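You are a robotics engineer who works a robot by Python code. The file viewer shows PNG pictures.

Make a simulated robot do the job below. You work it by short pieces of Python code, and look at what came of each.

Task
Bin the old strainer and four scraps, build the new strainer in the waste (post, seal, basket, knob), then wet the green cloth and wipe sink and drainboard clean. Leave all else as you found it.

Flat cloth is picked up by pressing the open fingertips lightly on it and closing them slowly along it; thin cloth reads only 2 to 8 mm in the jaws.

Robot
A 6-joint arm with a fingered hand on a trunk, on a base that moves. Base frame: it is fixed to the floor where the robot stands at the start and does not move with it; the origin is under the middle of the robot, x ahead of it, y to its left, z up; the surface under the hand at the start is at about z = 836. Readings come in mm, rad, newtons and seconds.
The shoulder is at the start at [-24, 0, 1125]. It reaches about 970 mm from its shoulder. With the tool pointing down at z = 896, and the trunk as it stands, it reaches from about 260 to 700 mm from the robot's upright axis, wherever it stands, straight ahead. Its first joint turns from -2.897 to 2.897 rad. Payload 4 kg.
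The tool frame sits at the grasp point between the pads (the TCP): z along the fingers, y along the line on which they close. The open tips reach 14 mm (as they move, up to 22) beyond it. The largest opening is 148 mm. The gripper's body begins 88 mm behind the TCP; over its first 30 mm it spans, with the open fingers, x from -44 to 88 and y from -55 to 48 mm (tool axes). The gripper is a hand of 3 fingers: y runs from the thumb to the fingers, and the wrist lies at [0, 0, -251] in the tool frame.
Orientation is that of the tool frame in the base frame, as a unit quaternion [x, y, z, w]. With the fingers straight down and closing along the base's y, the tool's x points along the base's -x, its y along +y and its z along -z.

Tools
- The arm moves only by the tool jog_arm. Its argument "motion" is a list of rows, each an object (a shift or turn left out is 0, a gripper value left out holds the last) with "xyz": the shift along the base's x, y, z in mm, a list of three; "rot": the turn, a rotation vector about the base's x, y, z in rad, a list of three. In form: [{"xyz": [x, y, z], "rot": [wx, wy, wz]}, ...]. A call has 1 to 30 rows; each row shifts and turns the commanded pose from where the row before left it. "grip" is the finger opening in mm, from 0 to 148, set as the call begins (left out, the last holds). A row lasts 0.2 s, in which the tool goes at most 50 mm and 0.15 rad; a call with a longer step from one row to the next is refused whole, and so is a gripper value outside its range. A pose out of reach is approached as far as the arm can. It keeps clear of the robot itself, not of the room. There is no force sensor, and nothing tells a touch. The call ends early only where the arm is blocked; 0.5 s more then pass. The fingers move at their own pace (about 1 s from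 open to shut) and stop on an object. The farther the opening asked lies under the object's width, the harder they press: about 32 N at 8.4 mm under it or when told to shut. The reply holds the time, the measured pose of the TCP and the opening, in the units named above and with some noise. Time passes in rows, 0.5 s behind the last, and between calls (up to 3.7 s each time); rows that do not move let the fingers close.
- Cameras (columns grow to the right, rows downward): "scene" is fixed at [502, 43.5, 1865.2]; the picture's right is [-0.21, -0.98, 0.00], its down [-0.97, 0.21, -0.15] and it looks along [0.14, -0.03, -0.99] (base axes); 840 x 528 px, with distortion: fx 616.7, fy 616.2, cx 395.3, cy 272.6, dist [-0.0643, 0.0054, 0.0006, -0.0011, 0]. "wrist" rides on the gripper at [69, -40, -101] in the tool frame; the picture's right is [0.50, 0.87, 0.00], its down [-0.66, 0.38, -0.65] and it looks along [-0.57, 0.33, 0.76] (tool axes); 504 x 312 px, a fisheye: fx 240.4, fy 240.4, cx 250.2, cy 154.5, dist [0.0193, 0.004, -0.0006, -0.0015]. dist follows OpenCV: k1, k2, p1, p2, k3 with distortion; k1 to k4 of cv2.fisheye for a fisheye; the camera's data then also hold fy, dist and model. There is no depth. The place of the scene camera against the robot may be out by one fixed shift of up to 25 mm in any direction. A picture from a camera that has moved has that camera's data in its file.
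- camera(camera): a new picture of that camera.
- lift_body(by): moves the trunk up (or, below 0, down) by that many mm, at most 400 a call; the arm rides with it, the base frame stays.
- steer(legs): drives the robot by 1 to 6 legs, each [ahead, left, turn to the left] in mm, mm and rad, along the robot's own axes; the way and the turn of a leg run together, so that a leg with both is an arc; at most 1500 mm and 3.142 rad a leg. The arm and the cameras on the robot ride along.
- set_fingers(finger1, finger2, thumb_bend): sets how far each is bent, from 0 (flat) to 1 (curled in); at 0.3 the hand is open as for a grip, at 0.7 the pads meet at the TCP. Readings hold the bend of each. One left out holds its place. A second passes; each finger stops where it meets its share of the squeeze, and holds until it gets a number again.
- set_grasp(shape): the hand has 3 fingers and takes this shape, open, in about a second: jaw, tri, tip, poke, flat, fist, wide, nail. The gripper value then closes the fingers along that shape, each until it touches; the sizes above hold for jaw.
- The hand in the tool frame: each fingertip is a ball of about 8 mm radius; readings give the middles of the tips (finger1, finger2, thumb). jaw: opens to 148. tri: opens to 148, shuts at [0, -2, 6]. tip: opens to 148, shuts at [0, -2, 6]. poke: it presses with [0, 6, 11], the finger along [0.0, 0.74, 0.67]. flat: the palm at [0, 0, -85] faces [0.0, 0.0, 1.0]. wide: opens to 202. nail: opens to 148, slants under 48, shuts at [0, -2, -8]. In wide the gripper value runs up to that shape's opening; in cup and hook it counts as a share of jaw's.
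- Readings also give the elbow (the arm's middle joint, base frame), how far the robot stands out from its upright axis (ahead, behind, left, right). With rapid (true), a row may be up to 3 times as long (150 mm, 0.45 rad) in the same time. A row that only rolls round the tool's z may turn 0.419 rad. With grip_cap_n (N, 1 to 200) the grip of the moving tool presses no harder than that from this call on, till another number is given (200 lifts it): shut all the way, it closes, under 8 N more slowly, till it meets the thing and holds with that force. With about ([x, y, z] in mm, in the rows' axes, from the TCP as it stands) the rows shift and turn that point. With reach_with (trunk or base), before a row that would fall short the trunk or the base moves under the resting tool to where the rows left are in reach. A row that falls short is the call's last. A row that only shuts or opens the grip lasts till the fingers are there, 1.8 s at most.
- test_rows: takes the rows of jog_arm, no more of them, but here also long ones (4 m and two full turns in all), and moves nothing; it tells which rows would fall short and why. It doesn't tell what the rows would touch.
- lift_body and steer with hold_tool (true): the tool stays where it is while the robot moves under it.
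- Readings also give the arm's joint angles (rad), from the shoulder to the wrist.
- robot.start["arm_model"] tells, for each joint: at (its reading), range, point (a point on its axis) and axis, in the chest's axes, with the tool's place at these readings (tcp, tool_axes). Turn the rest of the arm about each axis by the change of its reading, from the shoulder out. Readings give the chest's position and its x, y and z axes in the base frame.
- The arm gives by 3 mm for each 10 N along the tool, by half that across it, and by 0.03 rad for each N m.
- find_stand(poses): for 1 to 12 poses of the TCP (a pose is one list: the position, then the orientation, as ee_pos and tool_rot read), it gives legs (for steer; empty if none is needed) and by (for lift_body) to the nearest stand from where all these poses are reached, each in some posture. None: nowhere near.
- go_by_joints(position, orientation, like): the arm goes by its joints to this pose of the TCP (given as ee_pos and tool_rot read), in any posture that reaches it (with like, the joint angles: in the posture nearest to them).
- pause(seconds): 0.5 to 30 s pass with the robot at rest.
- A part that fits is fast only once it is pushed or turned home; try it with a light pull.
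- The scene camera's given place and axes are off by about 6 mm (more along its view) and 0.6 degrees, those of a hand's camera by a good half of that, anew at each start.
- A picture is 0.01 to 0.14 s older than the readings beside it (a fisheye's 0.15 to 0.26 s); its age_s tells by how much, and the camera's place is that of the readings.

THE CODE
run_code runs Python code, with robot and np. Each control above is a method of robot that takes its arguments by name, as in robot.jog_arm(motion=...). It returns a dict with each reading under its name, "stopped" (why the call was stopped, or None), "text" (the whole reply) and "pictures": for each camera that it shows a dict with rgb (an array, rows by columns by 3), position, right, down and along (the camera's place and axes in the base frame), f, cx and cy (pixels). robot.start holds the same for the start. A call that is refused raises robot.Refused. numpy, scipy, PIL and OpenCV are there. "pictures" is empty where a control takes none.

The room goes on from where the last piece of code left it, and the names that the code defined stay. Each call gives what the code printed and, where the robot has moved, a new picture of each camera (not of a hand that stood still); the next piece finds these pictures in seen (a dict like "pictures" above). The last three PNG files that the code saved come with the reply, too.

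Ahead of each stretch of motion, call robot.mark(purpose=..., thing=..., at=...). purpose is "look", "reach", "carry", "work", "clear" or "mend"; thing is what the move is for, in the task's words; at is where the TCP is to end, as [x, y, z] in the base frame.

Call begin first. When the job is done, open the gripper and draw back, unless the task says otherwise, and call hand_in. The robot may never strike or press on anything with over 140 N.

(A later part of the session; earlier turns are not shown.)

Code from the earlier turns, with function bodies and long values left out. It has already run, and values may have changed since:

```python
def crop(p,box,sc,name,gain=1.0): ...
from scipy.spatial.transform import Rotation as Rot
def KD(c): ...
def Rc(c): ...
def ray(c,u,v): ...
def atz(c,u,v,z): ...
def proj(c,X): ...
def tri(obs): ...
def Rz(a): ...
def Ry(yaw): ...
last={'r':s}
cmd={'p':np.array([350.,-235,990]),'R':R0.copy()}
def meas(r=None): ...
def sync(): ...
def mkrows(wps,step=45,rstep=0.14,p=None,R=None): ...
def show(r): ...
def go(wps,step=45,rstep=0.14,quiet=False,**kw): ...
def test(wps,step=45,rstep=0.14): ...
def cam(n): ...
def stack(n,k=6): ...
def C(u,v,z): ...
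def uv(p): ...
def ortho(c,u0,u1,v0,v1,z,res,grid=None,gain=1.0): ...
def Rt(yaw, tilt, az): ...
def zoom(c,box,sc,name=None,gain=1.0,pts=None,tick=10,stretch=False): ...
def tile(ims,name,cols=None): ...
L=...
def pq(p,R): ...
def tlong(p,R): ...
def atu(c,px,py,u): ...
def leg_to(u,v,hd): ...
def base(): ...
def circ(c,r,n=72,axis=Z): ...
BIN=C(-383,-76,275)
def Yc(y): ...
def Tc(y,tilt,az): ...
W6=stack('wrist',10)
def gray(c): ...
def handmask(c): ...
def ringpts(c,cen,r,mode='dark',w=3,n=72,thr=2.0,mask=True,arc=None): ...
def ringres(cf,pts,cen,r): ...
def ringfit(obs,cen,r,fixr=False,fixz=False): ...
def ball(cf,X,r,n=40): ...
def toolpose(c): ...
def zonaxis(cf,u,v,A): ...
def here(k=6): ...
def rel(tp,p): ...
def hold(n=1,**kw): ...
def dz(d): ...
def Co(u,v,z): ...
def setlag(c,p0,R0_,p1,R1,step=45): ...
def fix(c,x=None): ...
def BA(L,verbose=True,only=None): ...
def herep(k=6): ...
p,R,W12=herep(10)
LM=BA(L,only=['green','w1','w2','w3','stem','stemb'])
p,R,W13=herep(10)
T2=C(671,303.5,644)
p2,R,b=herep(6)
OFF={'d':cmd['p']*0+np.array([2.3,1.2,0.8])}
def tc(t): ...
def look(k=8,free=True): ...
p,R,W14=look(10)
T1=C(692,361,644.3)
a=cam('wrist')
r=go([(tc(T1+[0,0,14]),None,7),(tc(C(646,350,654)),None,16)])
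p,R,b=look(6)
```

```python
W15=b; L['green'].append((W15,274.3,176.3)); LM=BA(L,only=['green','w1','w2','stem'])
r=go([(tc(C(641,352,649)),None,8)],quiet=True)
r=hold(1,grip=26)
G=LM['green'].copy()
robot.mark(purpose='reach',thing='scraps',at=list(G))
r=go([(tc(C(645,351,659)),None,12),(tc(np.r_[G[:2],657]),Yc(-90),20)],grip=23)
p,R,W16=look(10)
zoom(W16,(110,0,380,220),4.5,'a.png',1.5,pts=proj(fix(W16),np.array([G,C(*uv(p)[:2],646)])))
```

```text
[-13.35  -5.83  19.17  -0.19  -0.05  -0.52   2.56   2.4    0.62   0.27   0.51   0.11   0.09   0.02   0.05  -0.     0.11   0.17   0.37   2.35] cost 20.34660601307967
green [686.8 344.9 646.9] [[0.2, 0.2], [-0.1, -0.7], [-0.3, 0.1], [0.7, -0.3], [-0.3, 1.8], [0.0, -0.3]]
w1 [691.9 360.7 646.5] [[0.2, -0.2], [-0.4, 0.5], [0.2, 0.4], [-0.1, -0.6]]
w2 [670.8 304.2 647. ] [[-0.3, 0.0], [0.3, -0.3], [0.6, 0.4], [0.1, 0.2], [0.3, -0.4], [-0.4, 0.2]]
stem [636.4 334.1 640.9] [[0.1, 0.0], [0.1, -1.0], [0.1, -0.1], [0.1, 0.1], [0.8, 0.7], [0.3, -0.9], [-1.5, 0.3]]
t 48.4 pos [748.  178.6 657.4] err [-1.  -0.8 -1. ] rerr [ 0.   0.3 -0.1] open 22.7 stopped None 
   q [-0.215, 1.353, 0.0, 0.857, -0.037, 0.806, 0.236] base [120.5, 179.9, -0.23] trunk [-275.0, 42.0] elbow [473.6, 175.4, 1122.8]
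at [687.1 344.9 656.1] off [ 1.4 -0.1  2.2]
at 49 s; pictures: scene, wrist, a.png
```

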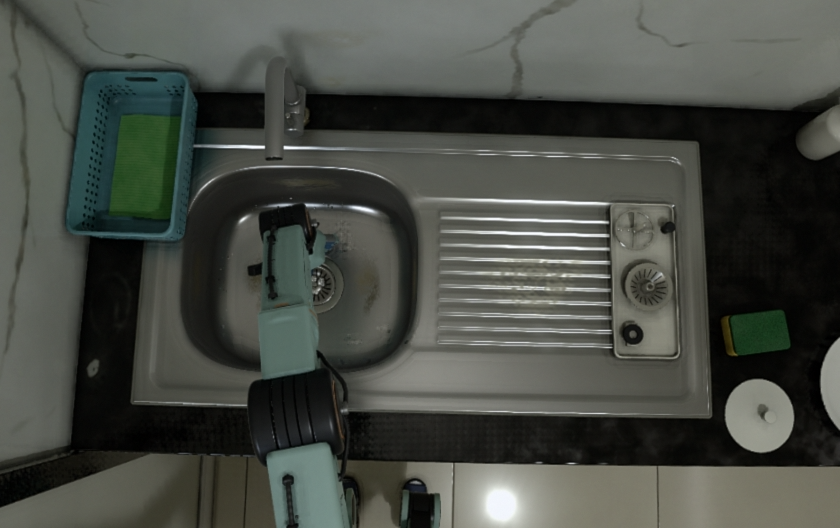

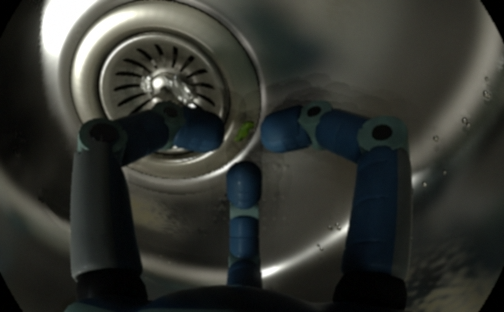

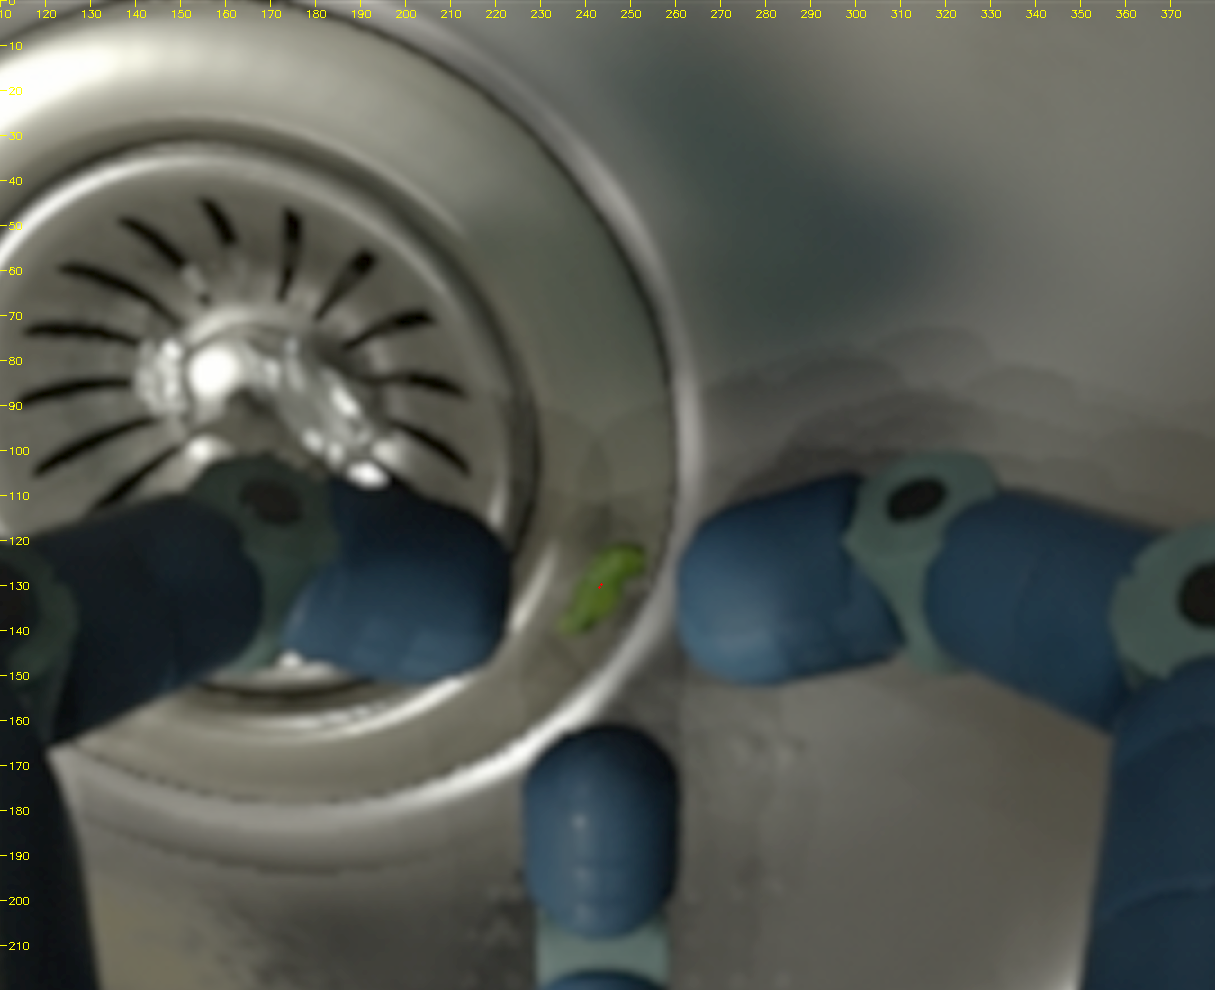

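```python
TG=C(686.8,344.9,643.7)
r=go([(tc(TG+[0,0,4]),None,12),(tc(TG),None,4)]); print(r['fingertips'])
r=hold(3,grip=0); show(r); print(r['fingertips'])
a=cam('wrist')
robot.mark(purpose='carry',thing='scraps',at=list(C(650,337,652)))
r=go([(tc(TG+[0,0,12]),None,6),(tc(C(651,337,653)),None,13)]); print(r['fingertips'])
p,R,b=look(6)
tile([zoom(x,(150,60,340,220),4,gain=1.6) for x in(a,b)],'a.png')
```

```text
t 49.5 pos [747.  179.4 646.2] err [-1.7 -0.1  0.3] rerr [ 0.   0.3 -0.1] open 22.8 stopped None 
   q [-0.215, 1.382, 0.0, 0.829, -0.037, 0.806, 0.236] base [120.5, 179.9, -0.23] trunk [-275.0, 42.0] elbow [471.5, 177.4, 1109.7]
[[17.3, 8.9, -9.1], [-17.3, 9.3, -8.0], [-0.2, -19.0, -8.2]]
t 51.0 pos [746.6 180.2 645.2] err [-2.1  0.7 -0.7] rerr [ 0.   0.3 -0.1] open 6.6 stopped None 
   q [-0.215, 1.382, 0.0, 0.829, -0.037, 0.805, 0.236] base [120.5, 179.9, -0.23] trunk [-275.0, 42.0] elbow [473.2, 178.8, 1111.2]
[[9.2, 4.9, -8.9], [-9.2, 6.1, -9.5], [0.3, -10.9, -8.0]]
t 52.5 pos [710.7 180.6 654.4] err [-1.3  0.6 -0.8] rerr [ 0.   0.2 -0.1] open 5.4 stopped None 
   q [-0.215, 1.253, 0.0, 1.11, -0.044, 0.653, 0.246] base [120.5, 179.9, -0.23] trunk [-275.0, 42.0] elbow [474.2, 176.7, 1156.6]
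[[8.1, 4.0, -9.2], [-9.0, 5.4, -7.6], [0.3, -10.9, -8.0]]
at [651.  337.4 653.8] off [ 1.4 -0.5  1.5]
at 53 s; pictures: scene, wrist, a.png
```

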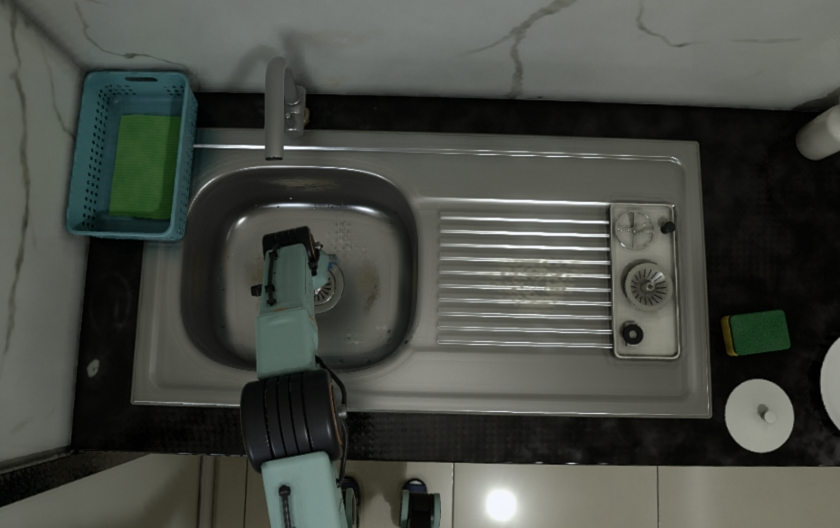

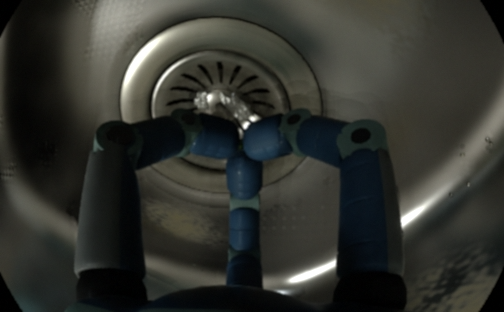

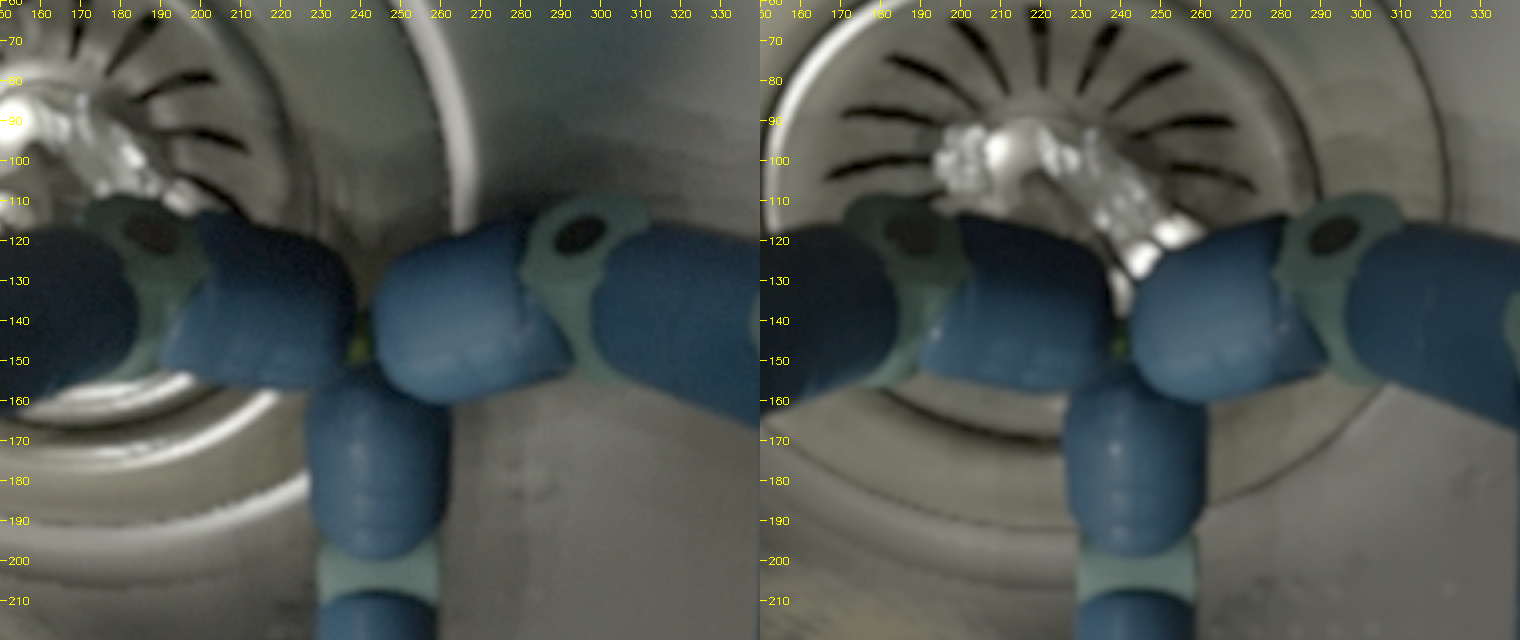

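```python
r=go([(tc(C(647,336,648)),None,8)],quiet=True)
r=hold(1,grip=22)
robot.mark(purpose='reach',thing='old strainer',at=list(C(636,334,640)))
r=go([(tc(C(637,334,672)),None,20)])
p,R,W17=look(10)
def toolpt(c,u,v,n,d):
    # point in tool frame on plane n.x=d
    cf=fix(c); p,R=toolpose(c); o=R.T@(cf['position']-p); dd=R.T@ray(cf,u,v); n=np.array(n,float); return o+dd*(d-o@n)/(dd@n)
print('nail distal pin',toolpt(W12,168.5,110.5,[1,0,0],10),'mid pin',toolpt(W12,100,132,[1,0,0],11))
print('open distal pin',toolpt(W6,92.7,79.7,[1,0,0],10),'mid pin',toolpt(W6,78.5,131.5,[1,0,0],11))
zoom(W17,(130,10,380,220),5,'a.png',1.5,pts=proj(fix(W17),np.array([LM['stem']])))
```

```text
t 55.6 pos [696.4 180.2 672.1] err [-1.2  0.4 -1.4] rerr [ 0.2 -0.   0.1] open 21.5 stopped None 
   q [-0.215, 1.176, 0.0, 1.234, -0.047, 0.602, 0.25] base [120.5, 179.9, -0.23] trunk [-275.0, 42.0] elbow [468.6, 175.5, 1186.7]
at [637.5 333.4 671.8] off [1.  0.2 1.7]
nail distal pin [ 10.  -41.2 -17.4] mid pin [ 11.  -58.7 -45.6]
open distal pin [ 10.  -76.9 -19. ] mid pin [ 11.  -64.8 -49.3]
at 56 s; pictures: scene, wrist, a.png
```

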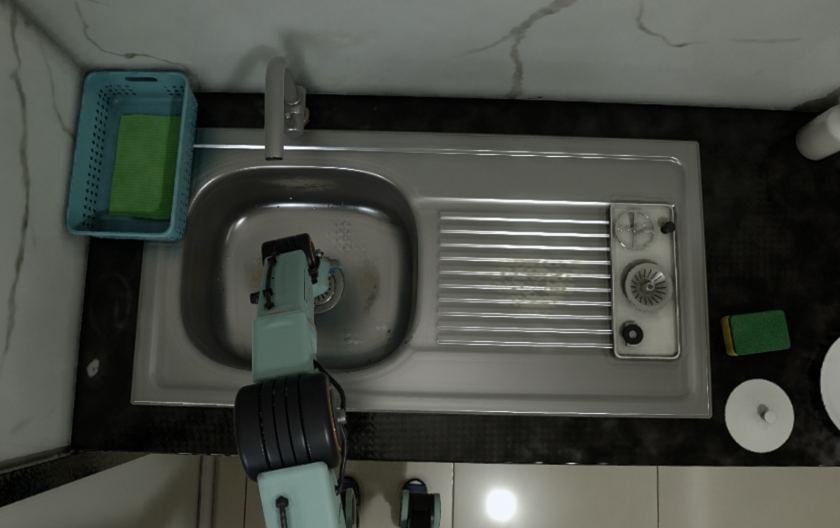

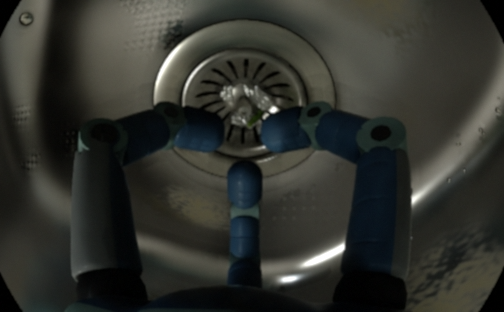

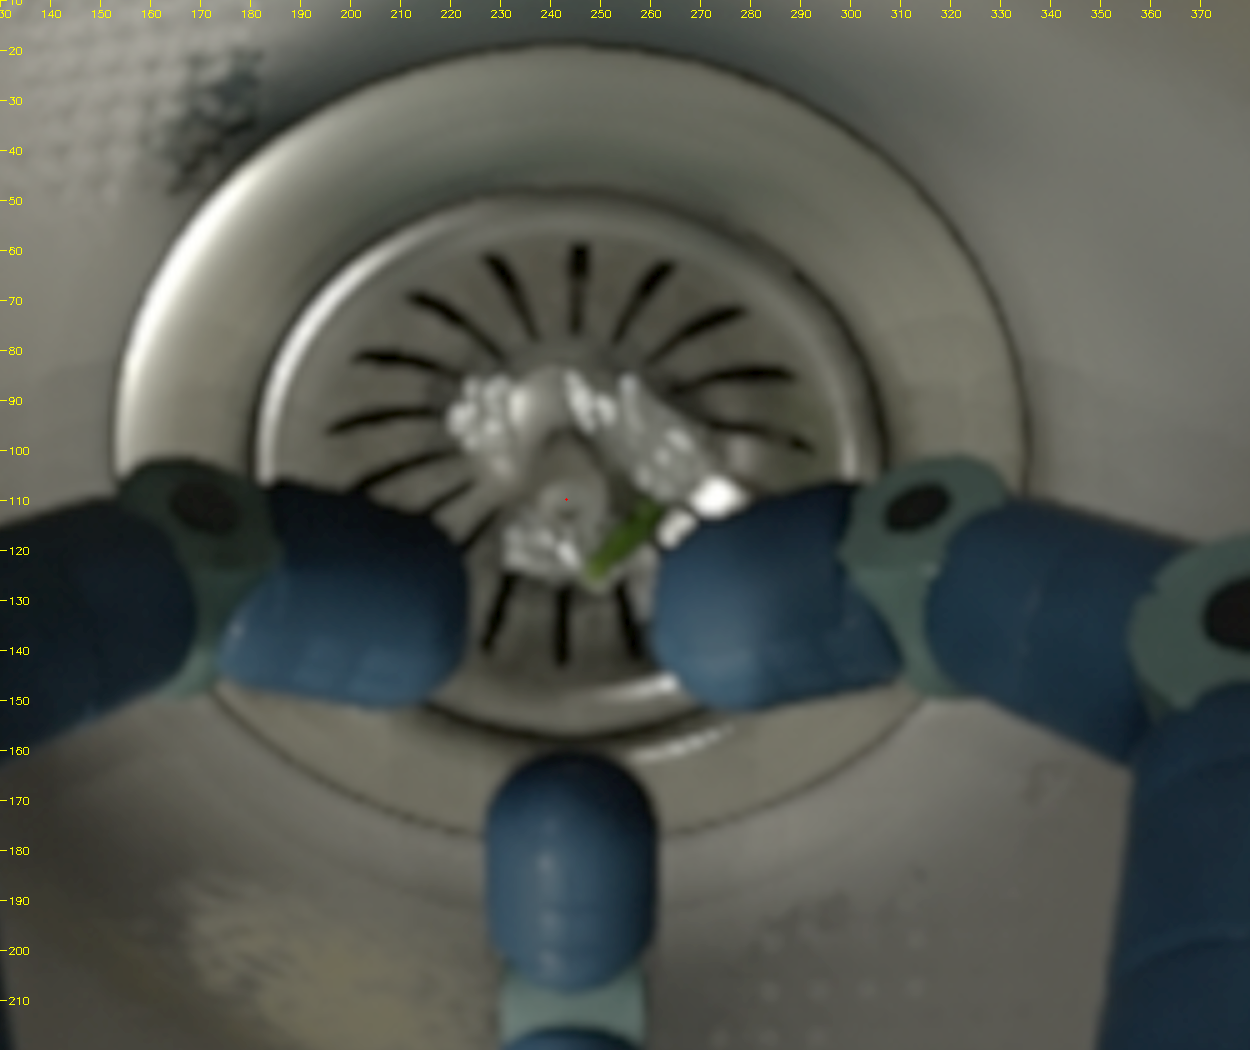

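```python
L['stem'].append((W17,244,110.3)); LM=BA(L,only=['stem','stemb'])
ST=LM['stem'].copy()
r=robot.set_grasp(shape='tri'); last['r']=r
r=go([(tc(np.r_[ST[:2],668]),None)],grip=24,grip_cap_n=15); print(r['fingertips'])
r=go([(tc(np.r_[ST[:2],656]),None)]); print(r['fingertips'])
p,R,W18=look(8)
pts=ringpts(W17,C(635,334,646),58.5,w=4,thr=1.5); ringfit([(W17,pts)],C(635,334,646),58.5)
tile([zoom(W18,(130,40,360,240),3.5,gain=1.5,pts=proj(fix(W18),np.array([ST,C(*uv(p)[:2],641)]))),zoom(W17,(130,0,360,200),3.5,gain=1.3,pts=pts)],'a.png')
```

```text
[-13.24  -5.56  19.37  -0.18  -0.05  -0.52   2.48   2.45   0.76   0.28   0.52   0.1    0.09   0.02   0.05  -0.     0.11   0.17   0.35   2.27] cost 20.894025446592483
stem [636.6 334.  640.9] [[0.1, -0.0], [0.2, -0.9], [0.2, 0.0], [0.3, 0.3], [1.0, 0.9], [0.4, -0.8], [-1.2, 0.5], [-0.6, -0.3]]
stemb [637.8 332.4 623.2] [[0.4, 1.0], [-0.2, 0.2], [-0.3, -0.2], [0.1, -0.1]]
t 57.7 pos [695.3 180.4 668.9] err [-1.6 -0.2 -0.8] rerr [0.1 0.1 0.1] open 116.8 stopped None 
   q [-0.215, 1.185, 0.0, 1.23, -0.047, 0.6, 0.25] base [120.5, 179.9, -0.23] trunk [-275.0, 42.0] elbow [468.1, 179.5, 1185.5]
[[53.1, 31.3, 6.2], [-53.8, 31.5, 6.2], [-0.4, -65.1, 5.5]]
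t 58.4 pos [695.5 181.2 660.5] err [-1.4  0.6  2.8] rerr [0.1 0.4 0.1] open 71.1 stopped None 
   q [-0.216, 1.211, 0.0, 1.201, -0.045, 0.607, 0.25] base [120.4, 179.9, -0.23] trunk [-275.0, 42.0] elbow [470.1, 177.1, 1174.5]
[[30.2, 17.9, 6.6], [-33.5, 19.1, 6.6], [-1.3, -49.1, 5.8]]
at [637.  334.8 655.9] off [ 0.5 -0.6  1.8]
ring [658.4 290.8 563.4] r 95.04 rms 1.06 [46]
at 59 s; pictures: scene, wrist, a.png
```

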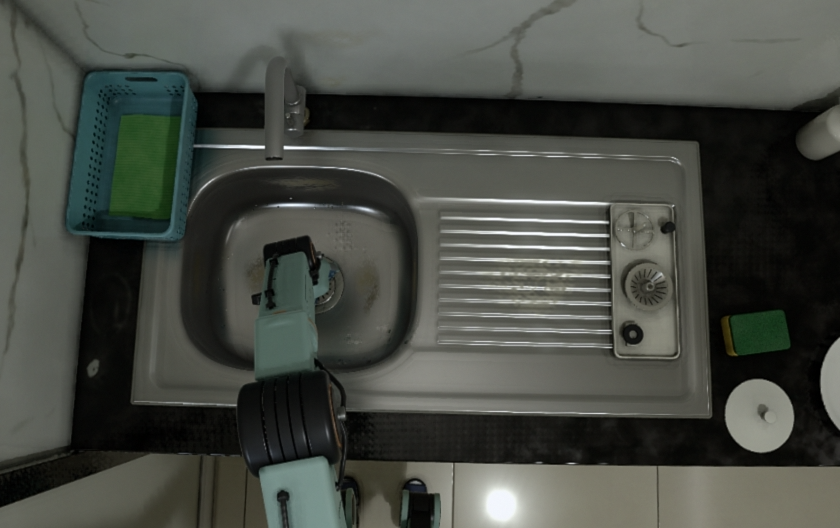

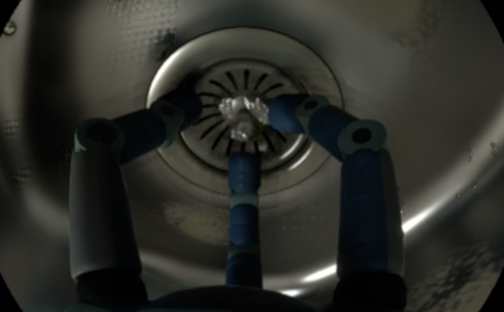

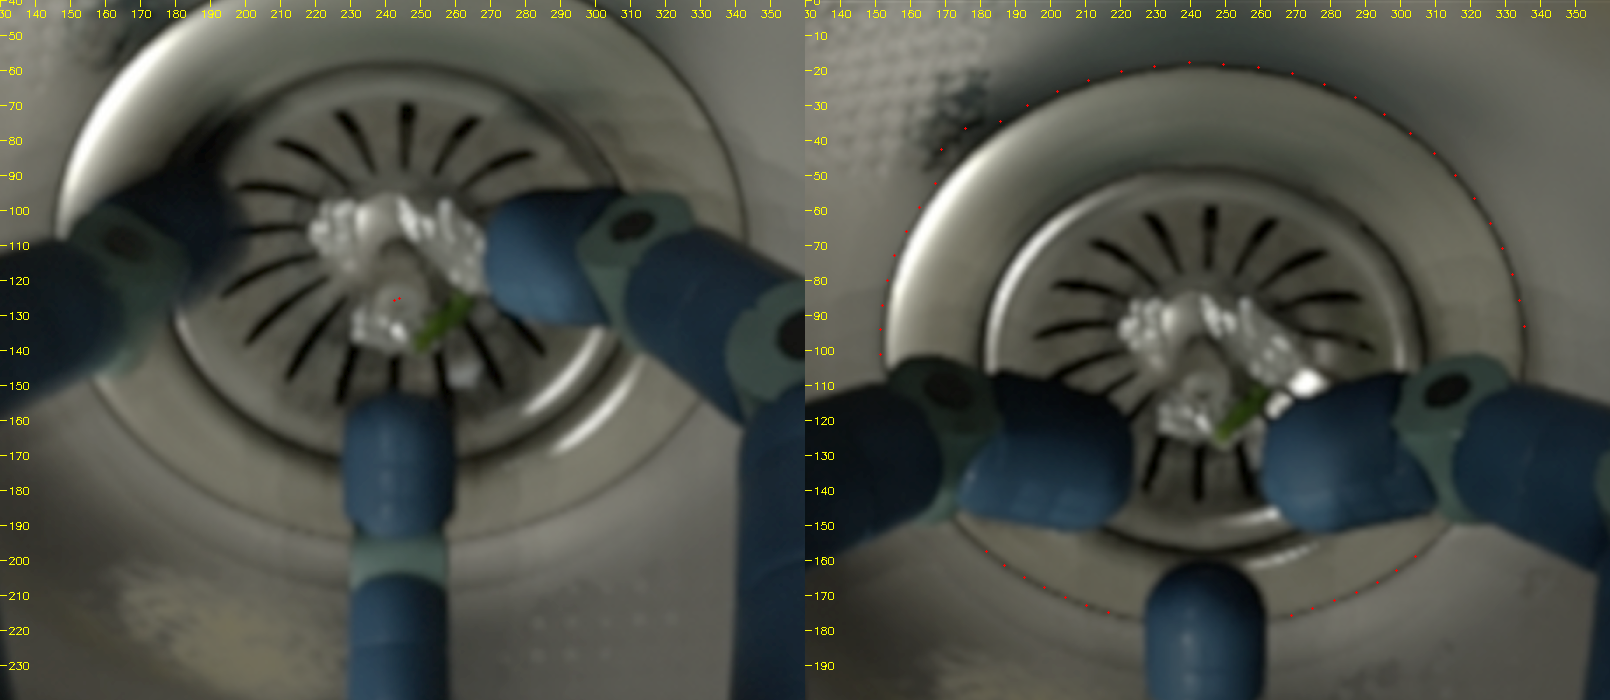

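```python
r=hold(1,grip=20); print(r['opening'],r['fingertips'])
r=go([(tc(np.r_[ST[:2]+0,644.5]),None,6)]); print(r['fingertips'])
a=cam('wrist')
r=hold(2,grip=0); show(r); print(r['fingertips'])
p,R,b=look(6,free=False)
tile([zoom(x,(150,50,340,220),4,gain=1.6) for x in(a,b)],'a.png')
```

```text
20.6 [[13.8, 9.3, 5.3], [-14.5, 7.5, 4.9], [-0.1, -18.1, 6.0]]
t 60.8 pos [696.  179.8 647.2] err [-0.4 -0.   0.9] rerr [-0.1  0.1  0.1] open 20.9 stopped None 
   q [-0.215, 1.239, 0.0, 1.185, -0.049, 0.59, 0.251] base [120.5, 179.9, -0.23] trunk [-275.0, 42.0] elbow [471.9, 178.8, 1165.1]
[[15.0, 8.0, 6.0], [-13.9, 8.2, 4.3], [-0.1, -18.1, 6.0]]
t 62.1 pos [694.8 180.2 646.2] err [-1.6  0.4 -0.1] rerr [-0.1  0.1  0.1] open 6.5 stopped None 
   q [-0.215, 1.241, 0.0, 1.183, -0.049, 0.592, 0.25] base [120.5, 179.9, -0.23] trunk [-275.0, 42.0] elbow [471.3, 177.3, 1162.4]
[[8.9, 3.1, 5.4], [-9.6, 6.1, 5.5], [0.0, -9.2, 4.3]]
at [636.2 334.  645.7] off [ 0.5 -0.6  1.8]
at 63 s; pictures: scene, wrist, a.png
```

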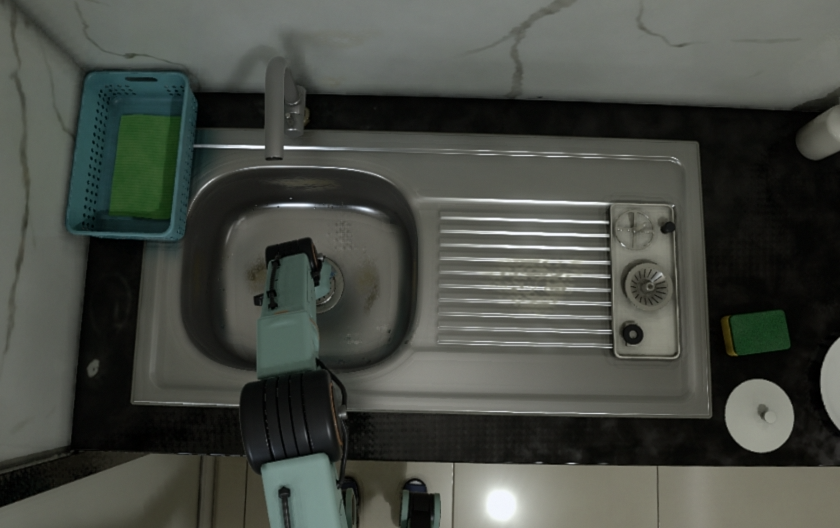

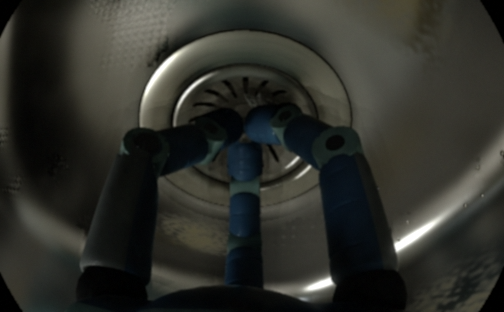

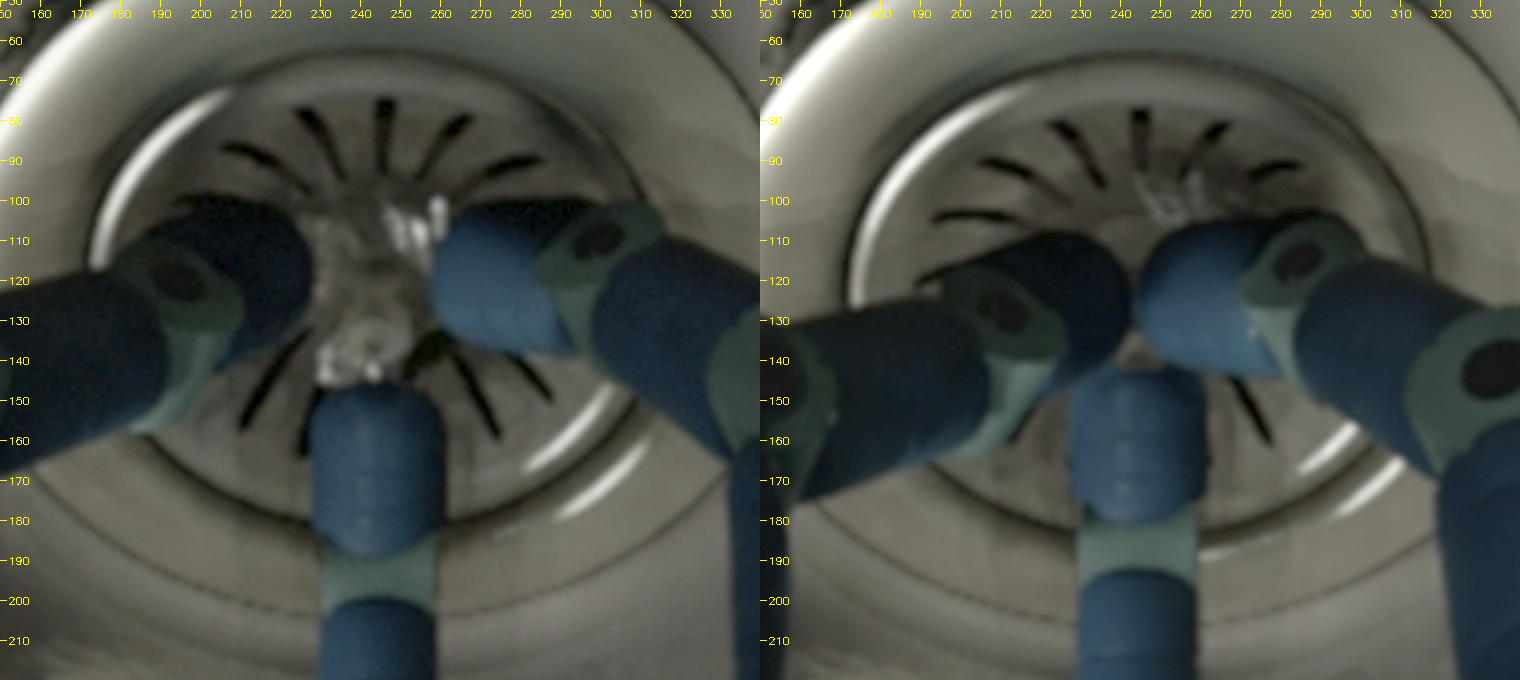

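```python
robot.mark(purpose='carry',thing='old strainer',at=list(BIN+[0,0,20]))
r=go([(dz(12),None,6),(dz(40),None,14)]); print(r['fingertips'])
p,R,b=look(8)
zoom(b,(110,0,380,240),4.5,'a.png',1.6)
```

```text
t 63.8 pos [695.4 178.7 685. ] err [-1.  -1.1 -1.3] rerr [0.1 0.1 0.1] open 6.4 stopped None 
   q [-0.216, 1.145, 0.0, 1.258, -0.047, 0.609, 0.25] base [120.5, 179.9, -0.23] trunk [-275.0, 42.0] elbow [467.1, 175.4, 1197.3]
[[9.1, 5.0, 5.5], [-9.2, 4.6, 5.0], [0.0, -9.2, 4.3]]
at [637.  334.2 684.1] off [-0.  -0.7  2.2]
at 64 s; pictures: scene, wrist, a.png
```

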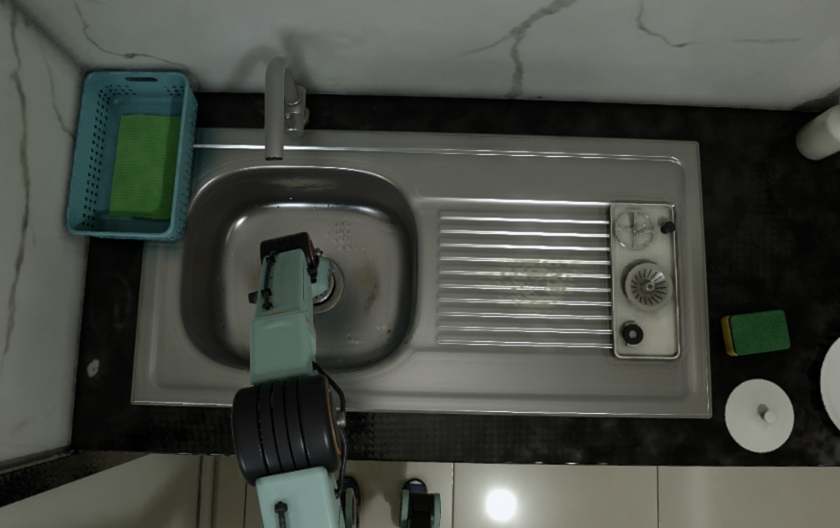

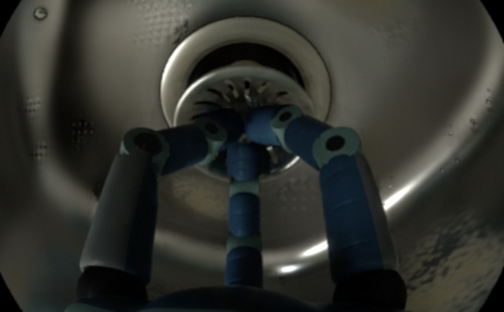

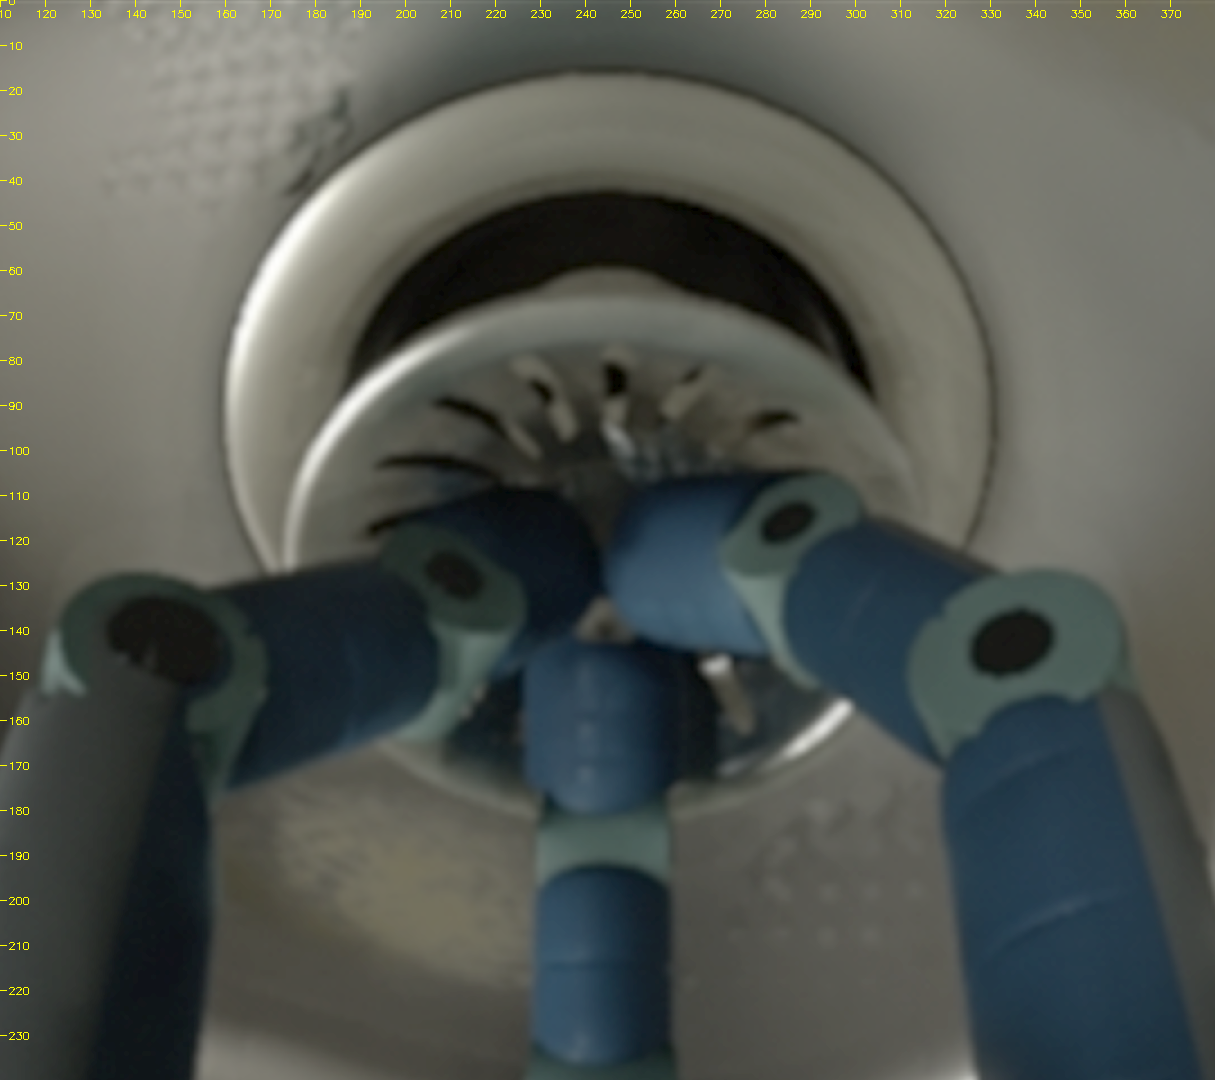

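```python
for z in(400,350,300,250,200):
    print(z,robot.find_stand(poses=[pq(C(-378,-72,z),Yc(-240))])['text'].replace('\n',' '))
SH=np.array([53,203.])
def pol(r_,az,z): return C(SH[0]+r_*np.cos(np.radians(az)),SH[1]+r_*np.sin(np.radians(az)),z)
wp=[(C(625,325,780),Yc(-90)),(pol(540,6,930),Yc(-96))]
for az,z in [(-15,950),(-40,950),(-65,930),(-90,820),(-115,660),(-135,520)]: wp.append((pol(510,az,z),Yc(-100+az)))
wp.append((C(-378,-72,420),Yc(-247)))
rows,_,_=mkrows(wp,400,1.0); print(len(rows),robot.test_rows(motion=rows)['text'])
```

```text
400 legs: [] by: -200.0
350 legs: [[-75.0, -75.0, 0.0]] by: -100.0
300 legs: [[-75.0, 0.0, 0.0]] by: -200.0
250 legs: [[-150.0, 0.0, 0.0]] by: -200.0
200 legs: [[-150.0, -75.0, 0.0]] by: -200.0
9 every row is in reach
fingertips at the last pose, as now bent (base frame): [[-390.0, 6.0, 414.0], [-393.0, 24.0, 414.0], [-377.0, 17.0, 414.0]]
at 64 s; pictures: scene, wrist
```

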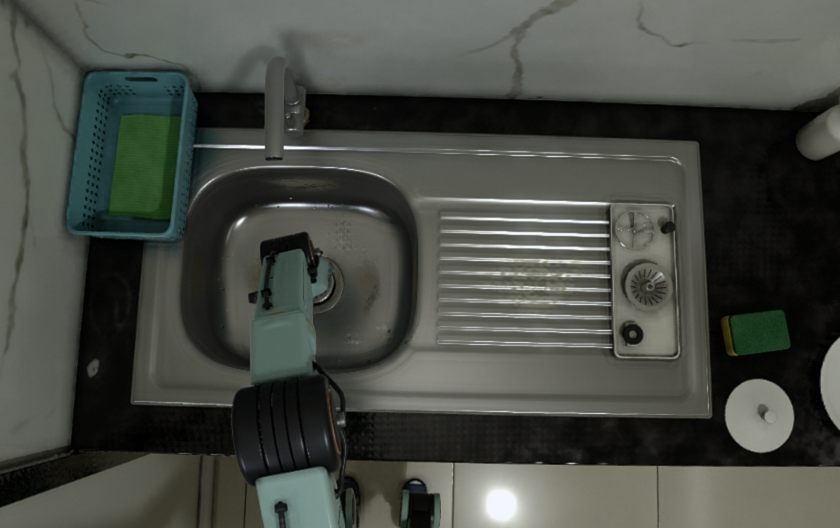

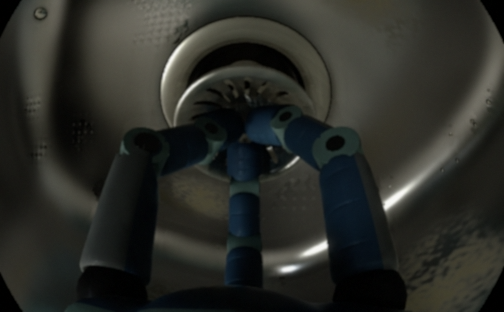

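```python
from scipy.spatial.transform import Slerp
def smooth(wps,step=46,rstep=0.14,ease=True,it=3):
    Ps=[cmd['p'].copy()]+[np.array(w[0],float) for w in wps]; Rs=[cmd['R']]
    for w in wps: Rs.append(w[1] if w[1] is not None else Rs[-1])
    A=np.c_[np.array(Ps),np.arange(len(Ps))]
    for _ in range(it):
        B=[A[0]]
        for a,b in zip(A[:-1],A[1:]): B+=[.75*a+.25*b,.25*a+.75*b]
        A=np.array(B+[A[-1]])
    sl=Slerp(np.arange(len(Ps)),Rot.from_matrix(np.array(Rs))); Q=sl(np.clip(A[:,3],0,len(Ps)-1))
    cost=np.maximum(np.linalg.norm(np.diff(A[:,:3],axis=0),axis=1)/step,(Q[1:]*Q[:-1].inv()).magnitude()/rstep)+1e-9
    s_=np.r_[0,np.cumsum(cost)]; n=int(np.ceil(s_[-1]+(1 if ease else 0)))
    w=np.ones(n)
    if ease and n>2: w[0]=w[-1]=0.5
    t=np.cumsum(w)/w.sum()*s_[-1]
    Bp=np.array([np.interp(t,s_,A[:,k]) for k in range(4)]).T
    return [(b[:3],sl(min(b[3],len(Ps)-1)).as_matrix(),50) for b in Bp]
def flow(wps,step=46,rstep=0.14,**kw): return go(smooth(wps,step,rstep),rstep=0.15,**kw)
wp=[(C(632,330,800),Yc(-90)),(pol(560,9,930),Yc(-94))]
for az,z in [(-15,950),(-40,950),(-62,935)]: wp.append((pol(510,az,z),Yc(-100+az)))
print(len(smooth(wp)))
r=flow(wp)
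S7=stack('scene',10); a=cam('wrist')
wp=[(pol(500,az,z),Yc(-100+az)) for az,z in[(-85,860),(-108,720),(-130,560)]]+[(C(-360,-62,440),Yc(-247))]
r=flow(wp)
p,R,W19=look(8)
pts=np.vstack([circ(C(-383,-76,275),115),circ(C(-383,-76,0),95)])
zoom(W19,(0,0,504,312),2.5,'a.png',1.4,pts=proj(fix(W19),pts),tick=20)
zoom(S7,(260,235,370,335),9,'b.png',1.4)
```

```text
20
t 68.7 pos [ 228.  -307.2  934.7] err [-0.5  0.1 -0.3] rerr [0.3 0.1 0.3] open 0.2 stopped None 
   q [1.101, 0.548, 0.0, 1.777, 0.173, 0.77, 0.028] base [120.5, 179.9, -0.23] trunk [-275.0, 42.0] elbow [191.7, -46.0, 1408.0]
t 74.2 pos [-366.2   21.1  437.9] err [-1.5 -0.4 -2.1] rerr [ 0.3 -0.2  0.1] open 0.2 stopped None 
   q [2.498, 1.892, 0.0, 1.073, 0.271, 0.295, -0.023] base [120.5, 179.9, -0.23] trunk [-275.0, 42.0] elbow [-231.1, 47.4, 1009.2]
at [-361.2  -61.3  437.9] off [ 1.1 -1.   2.1]
at 75 s; pictures: scene, wrist, a.png, b.png
```

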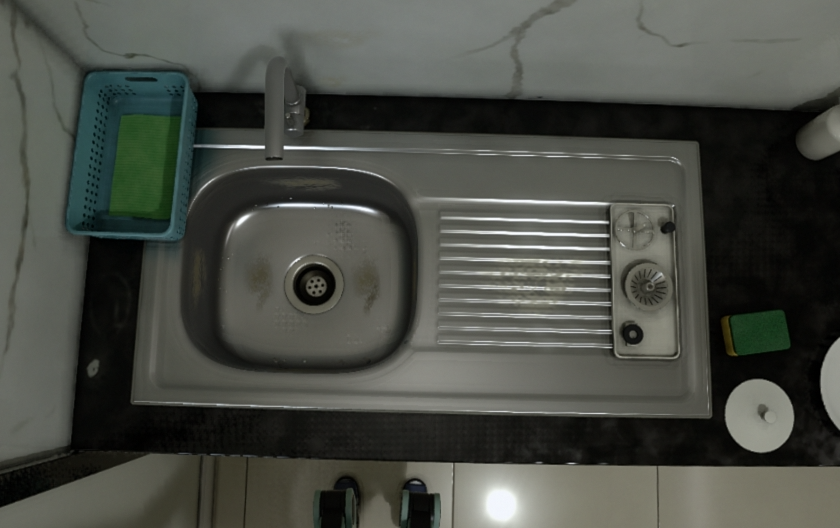

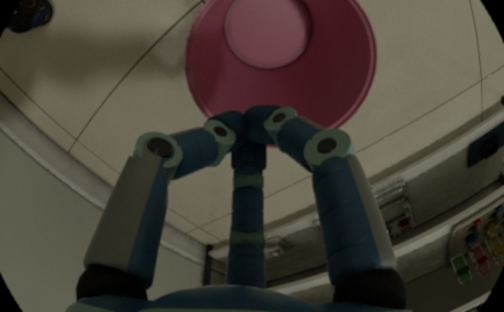

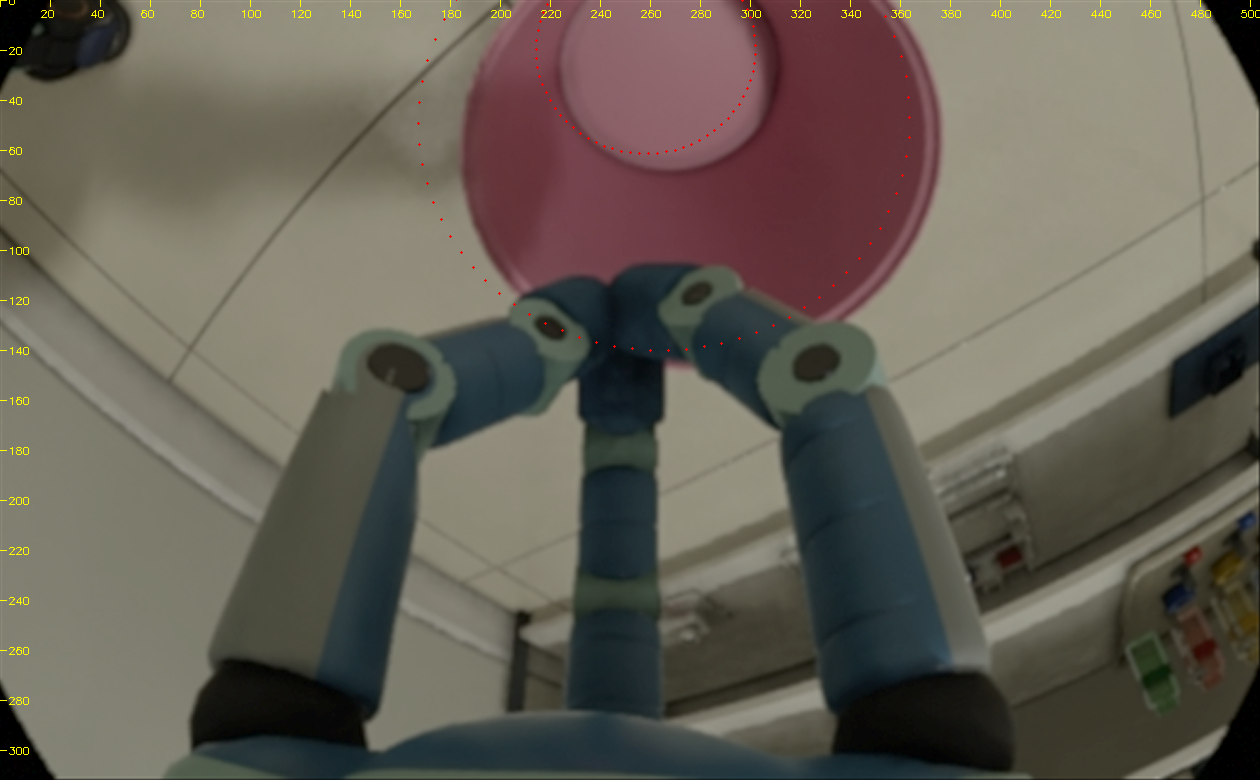

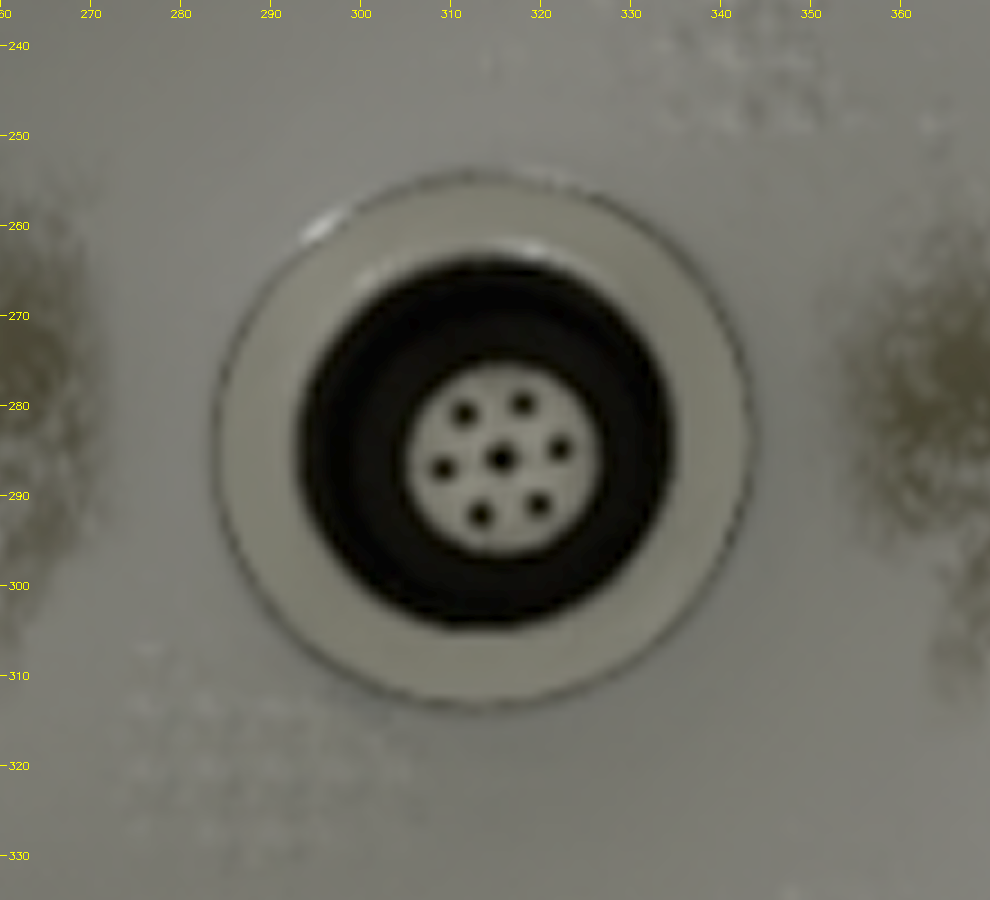

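```python
zoom(a,(0,0,504,312),2.8,'a.png',1.4,tick=20)
S8=stack('scene',8)
tile([zoom(S7,(300,380,840,528),2.6,gain=1.5,tick=20),zoom(S8,(300,380,840,528),2.6,gain=1.5,tick=20)],'b.png',1)
zoom(S7,(0,0,840,528),1.6,'c.png',1.6,tick=40)
```

```text
at 75 s; pictures: a.png, b.png, c.png
```

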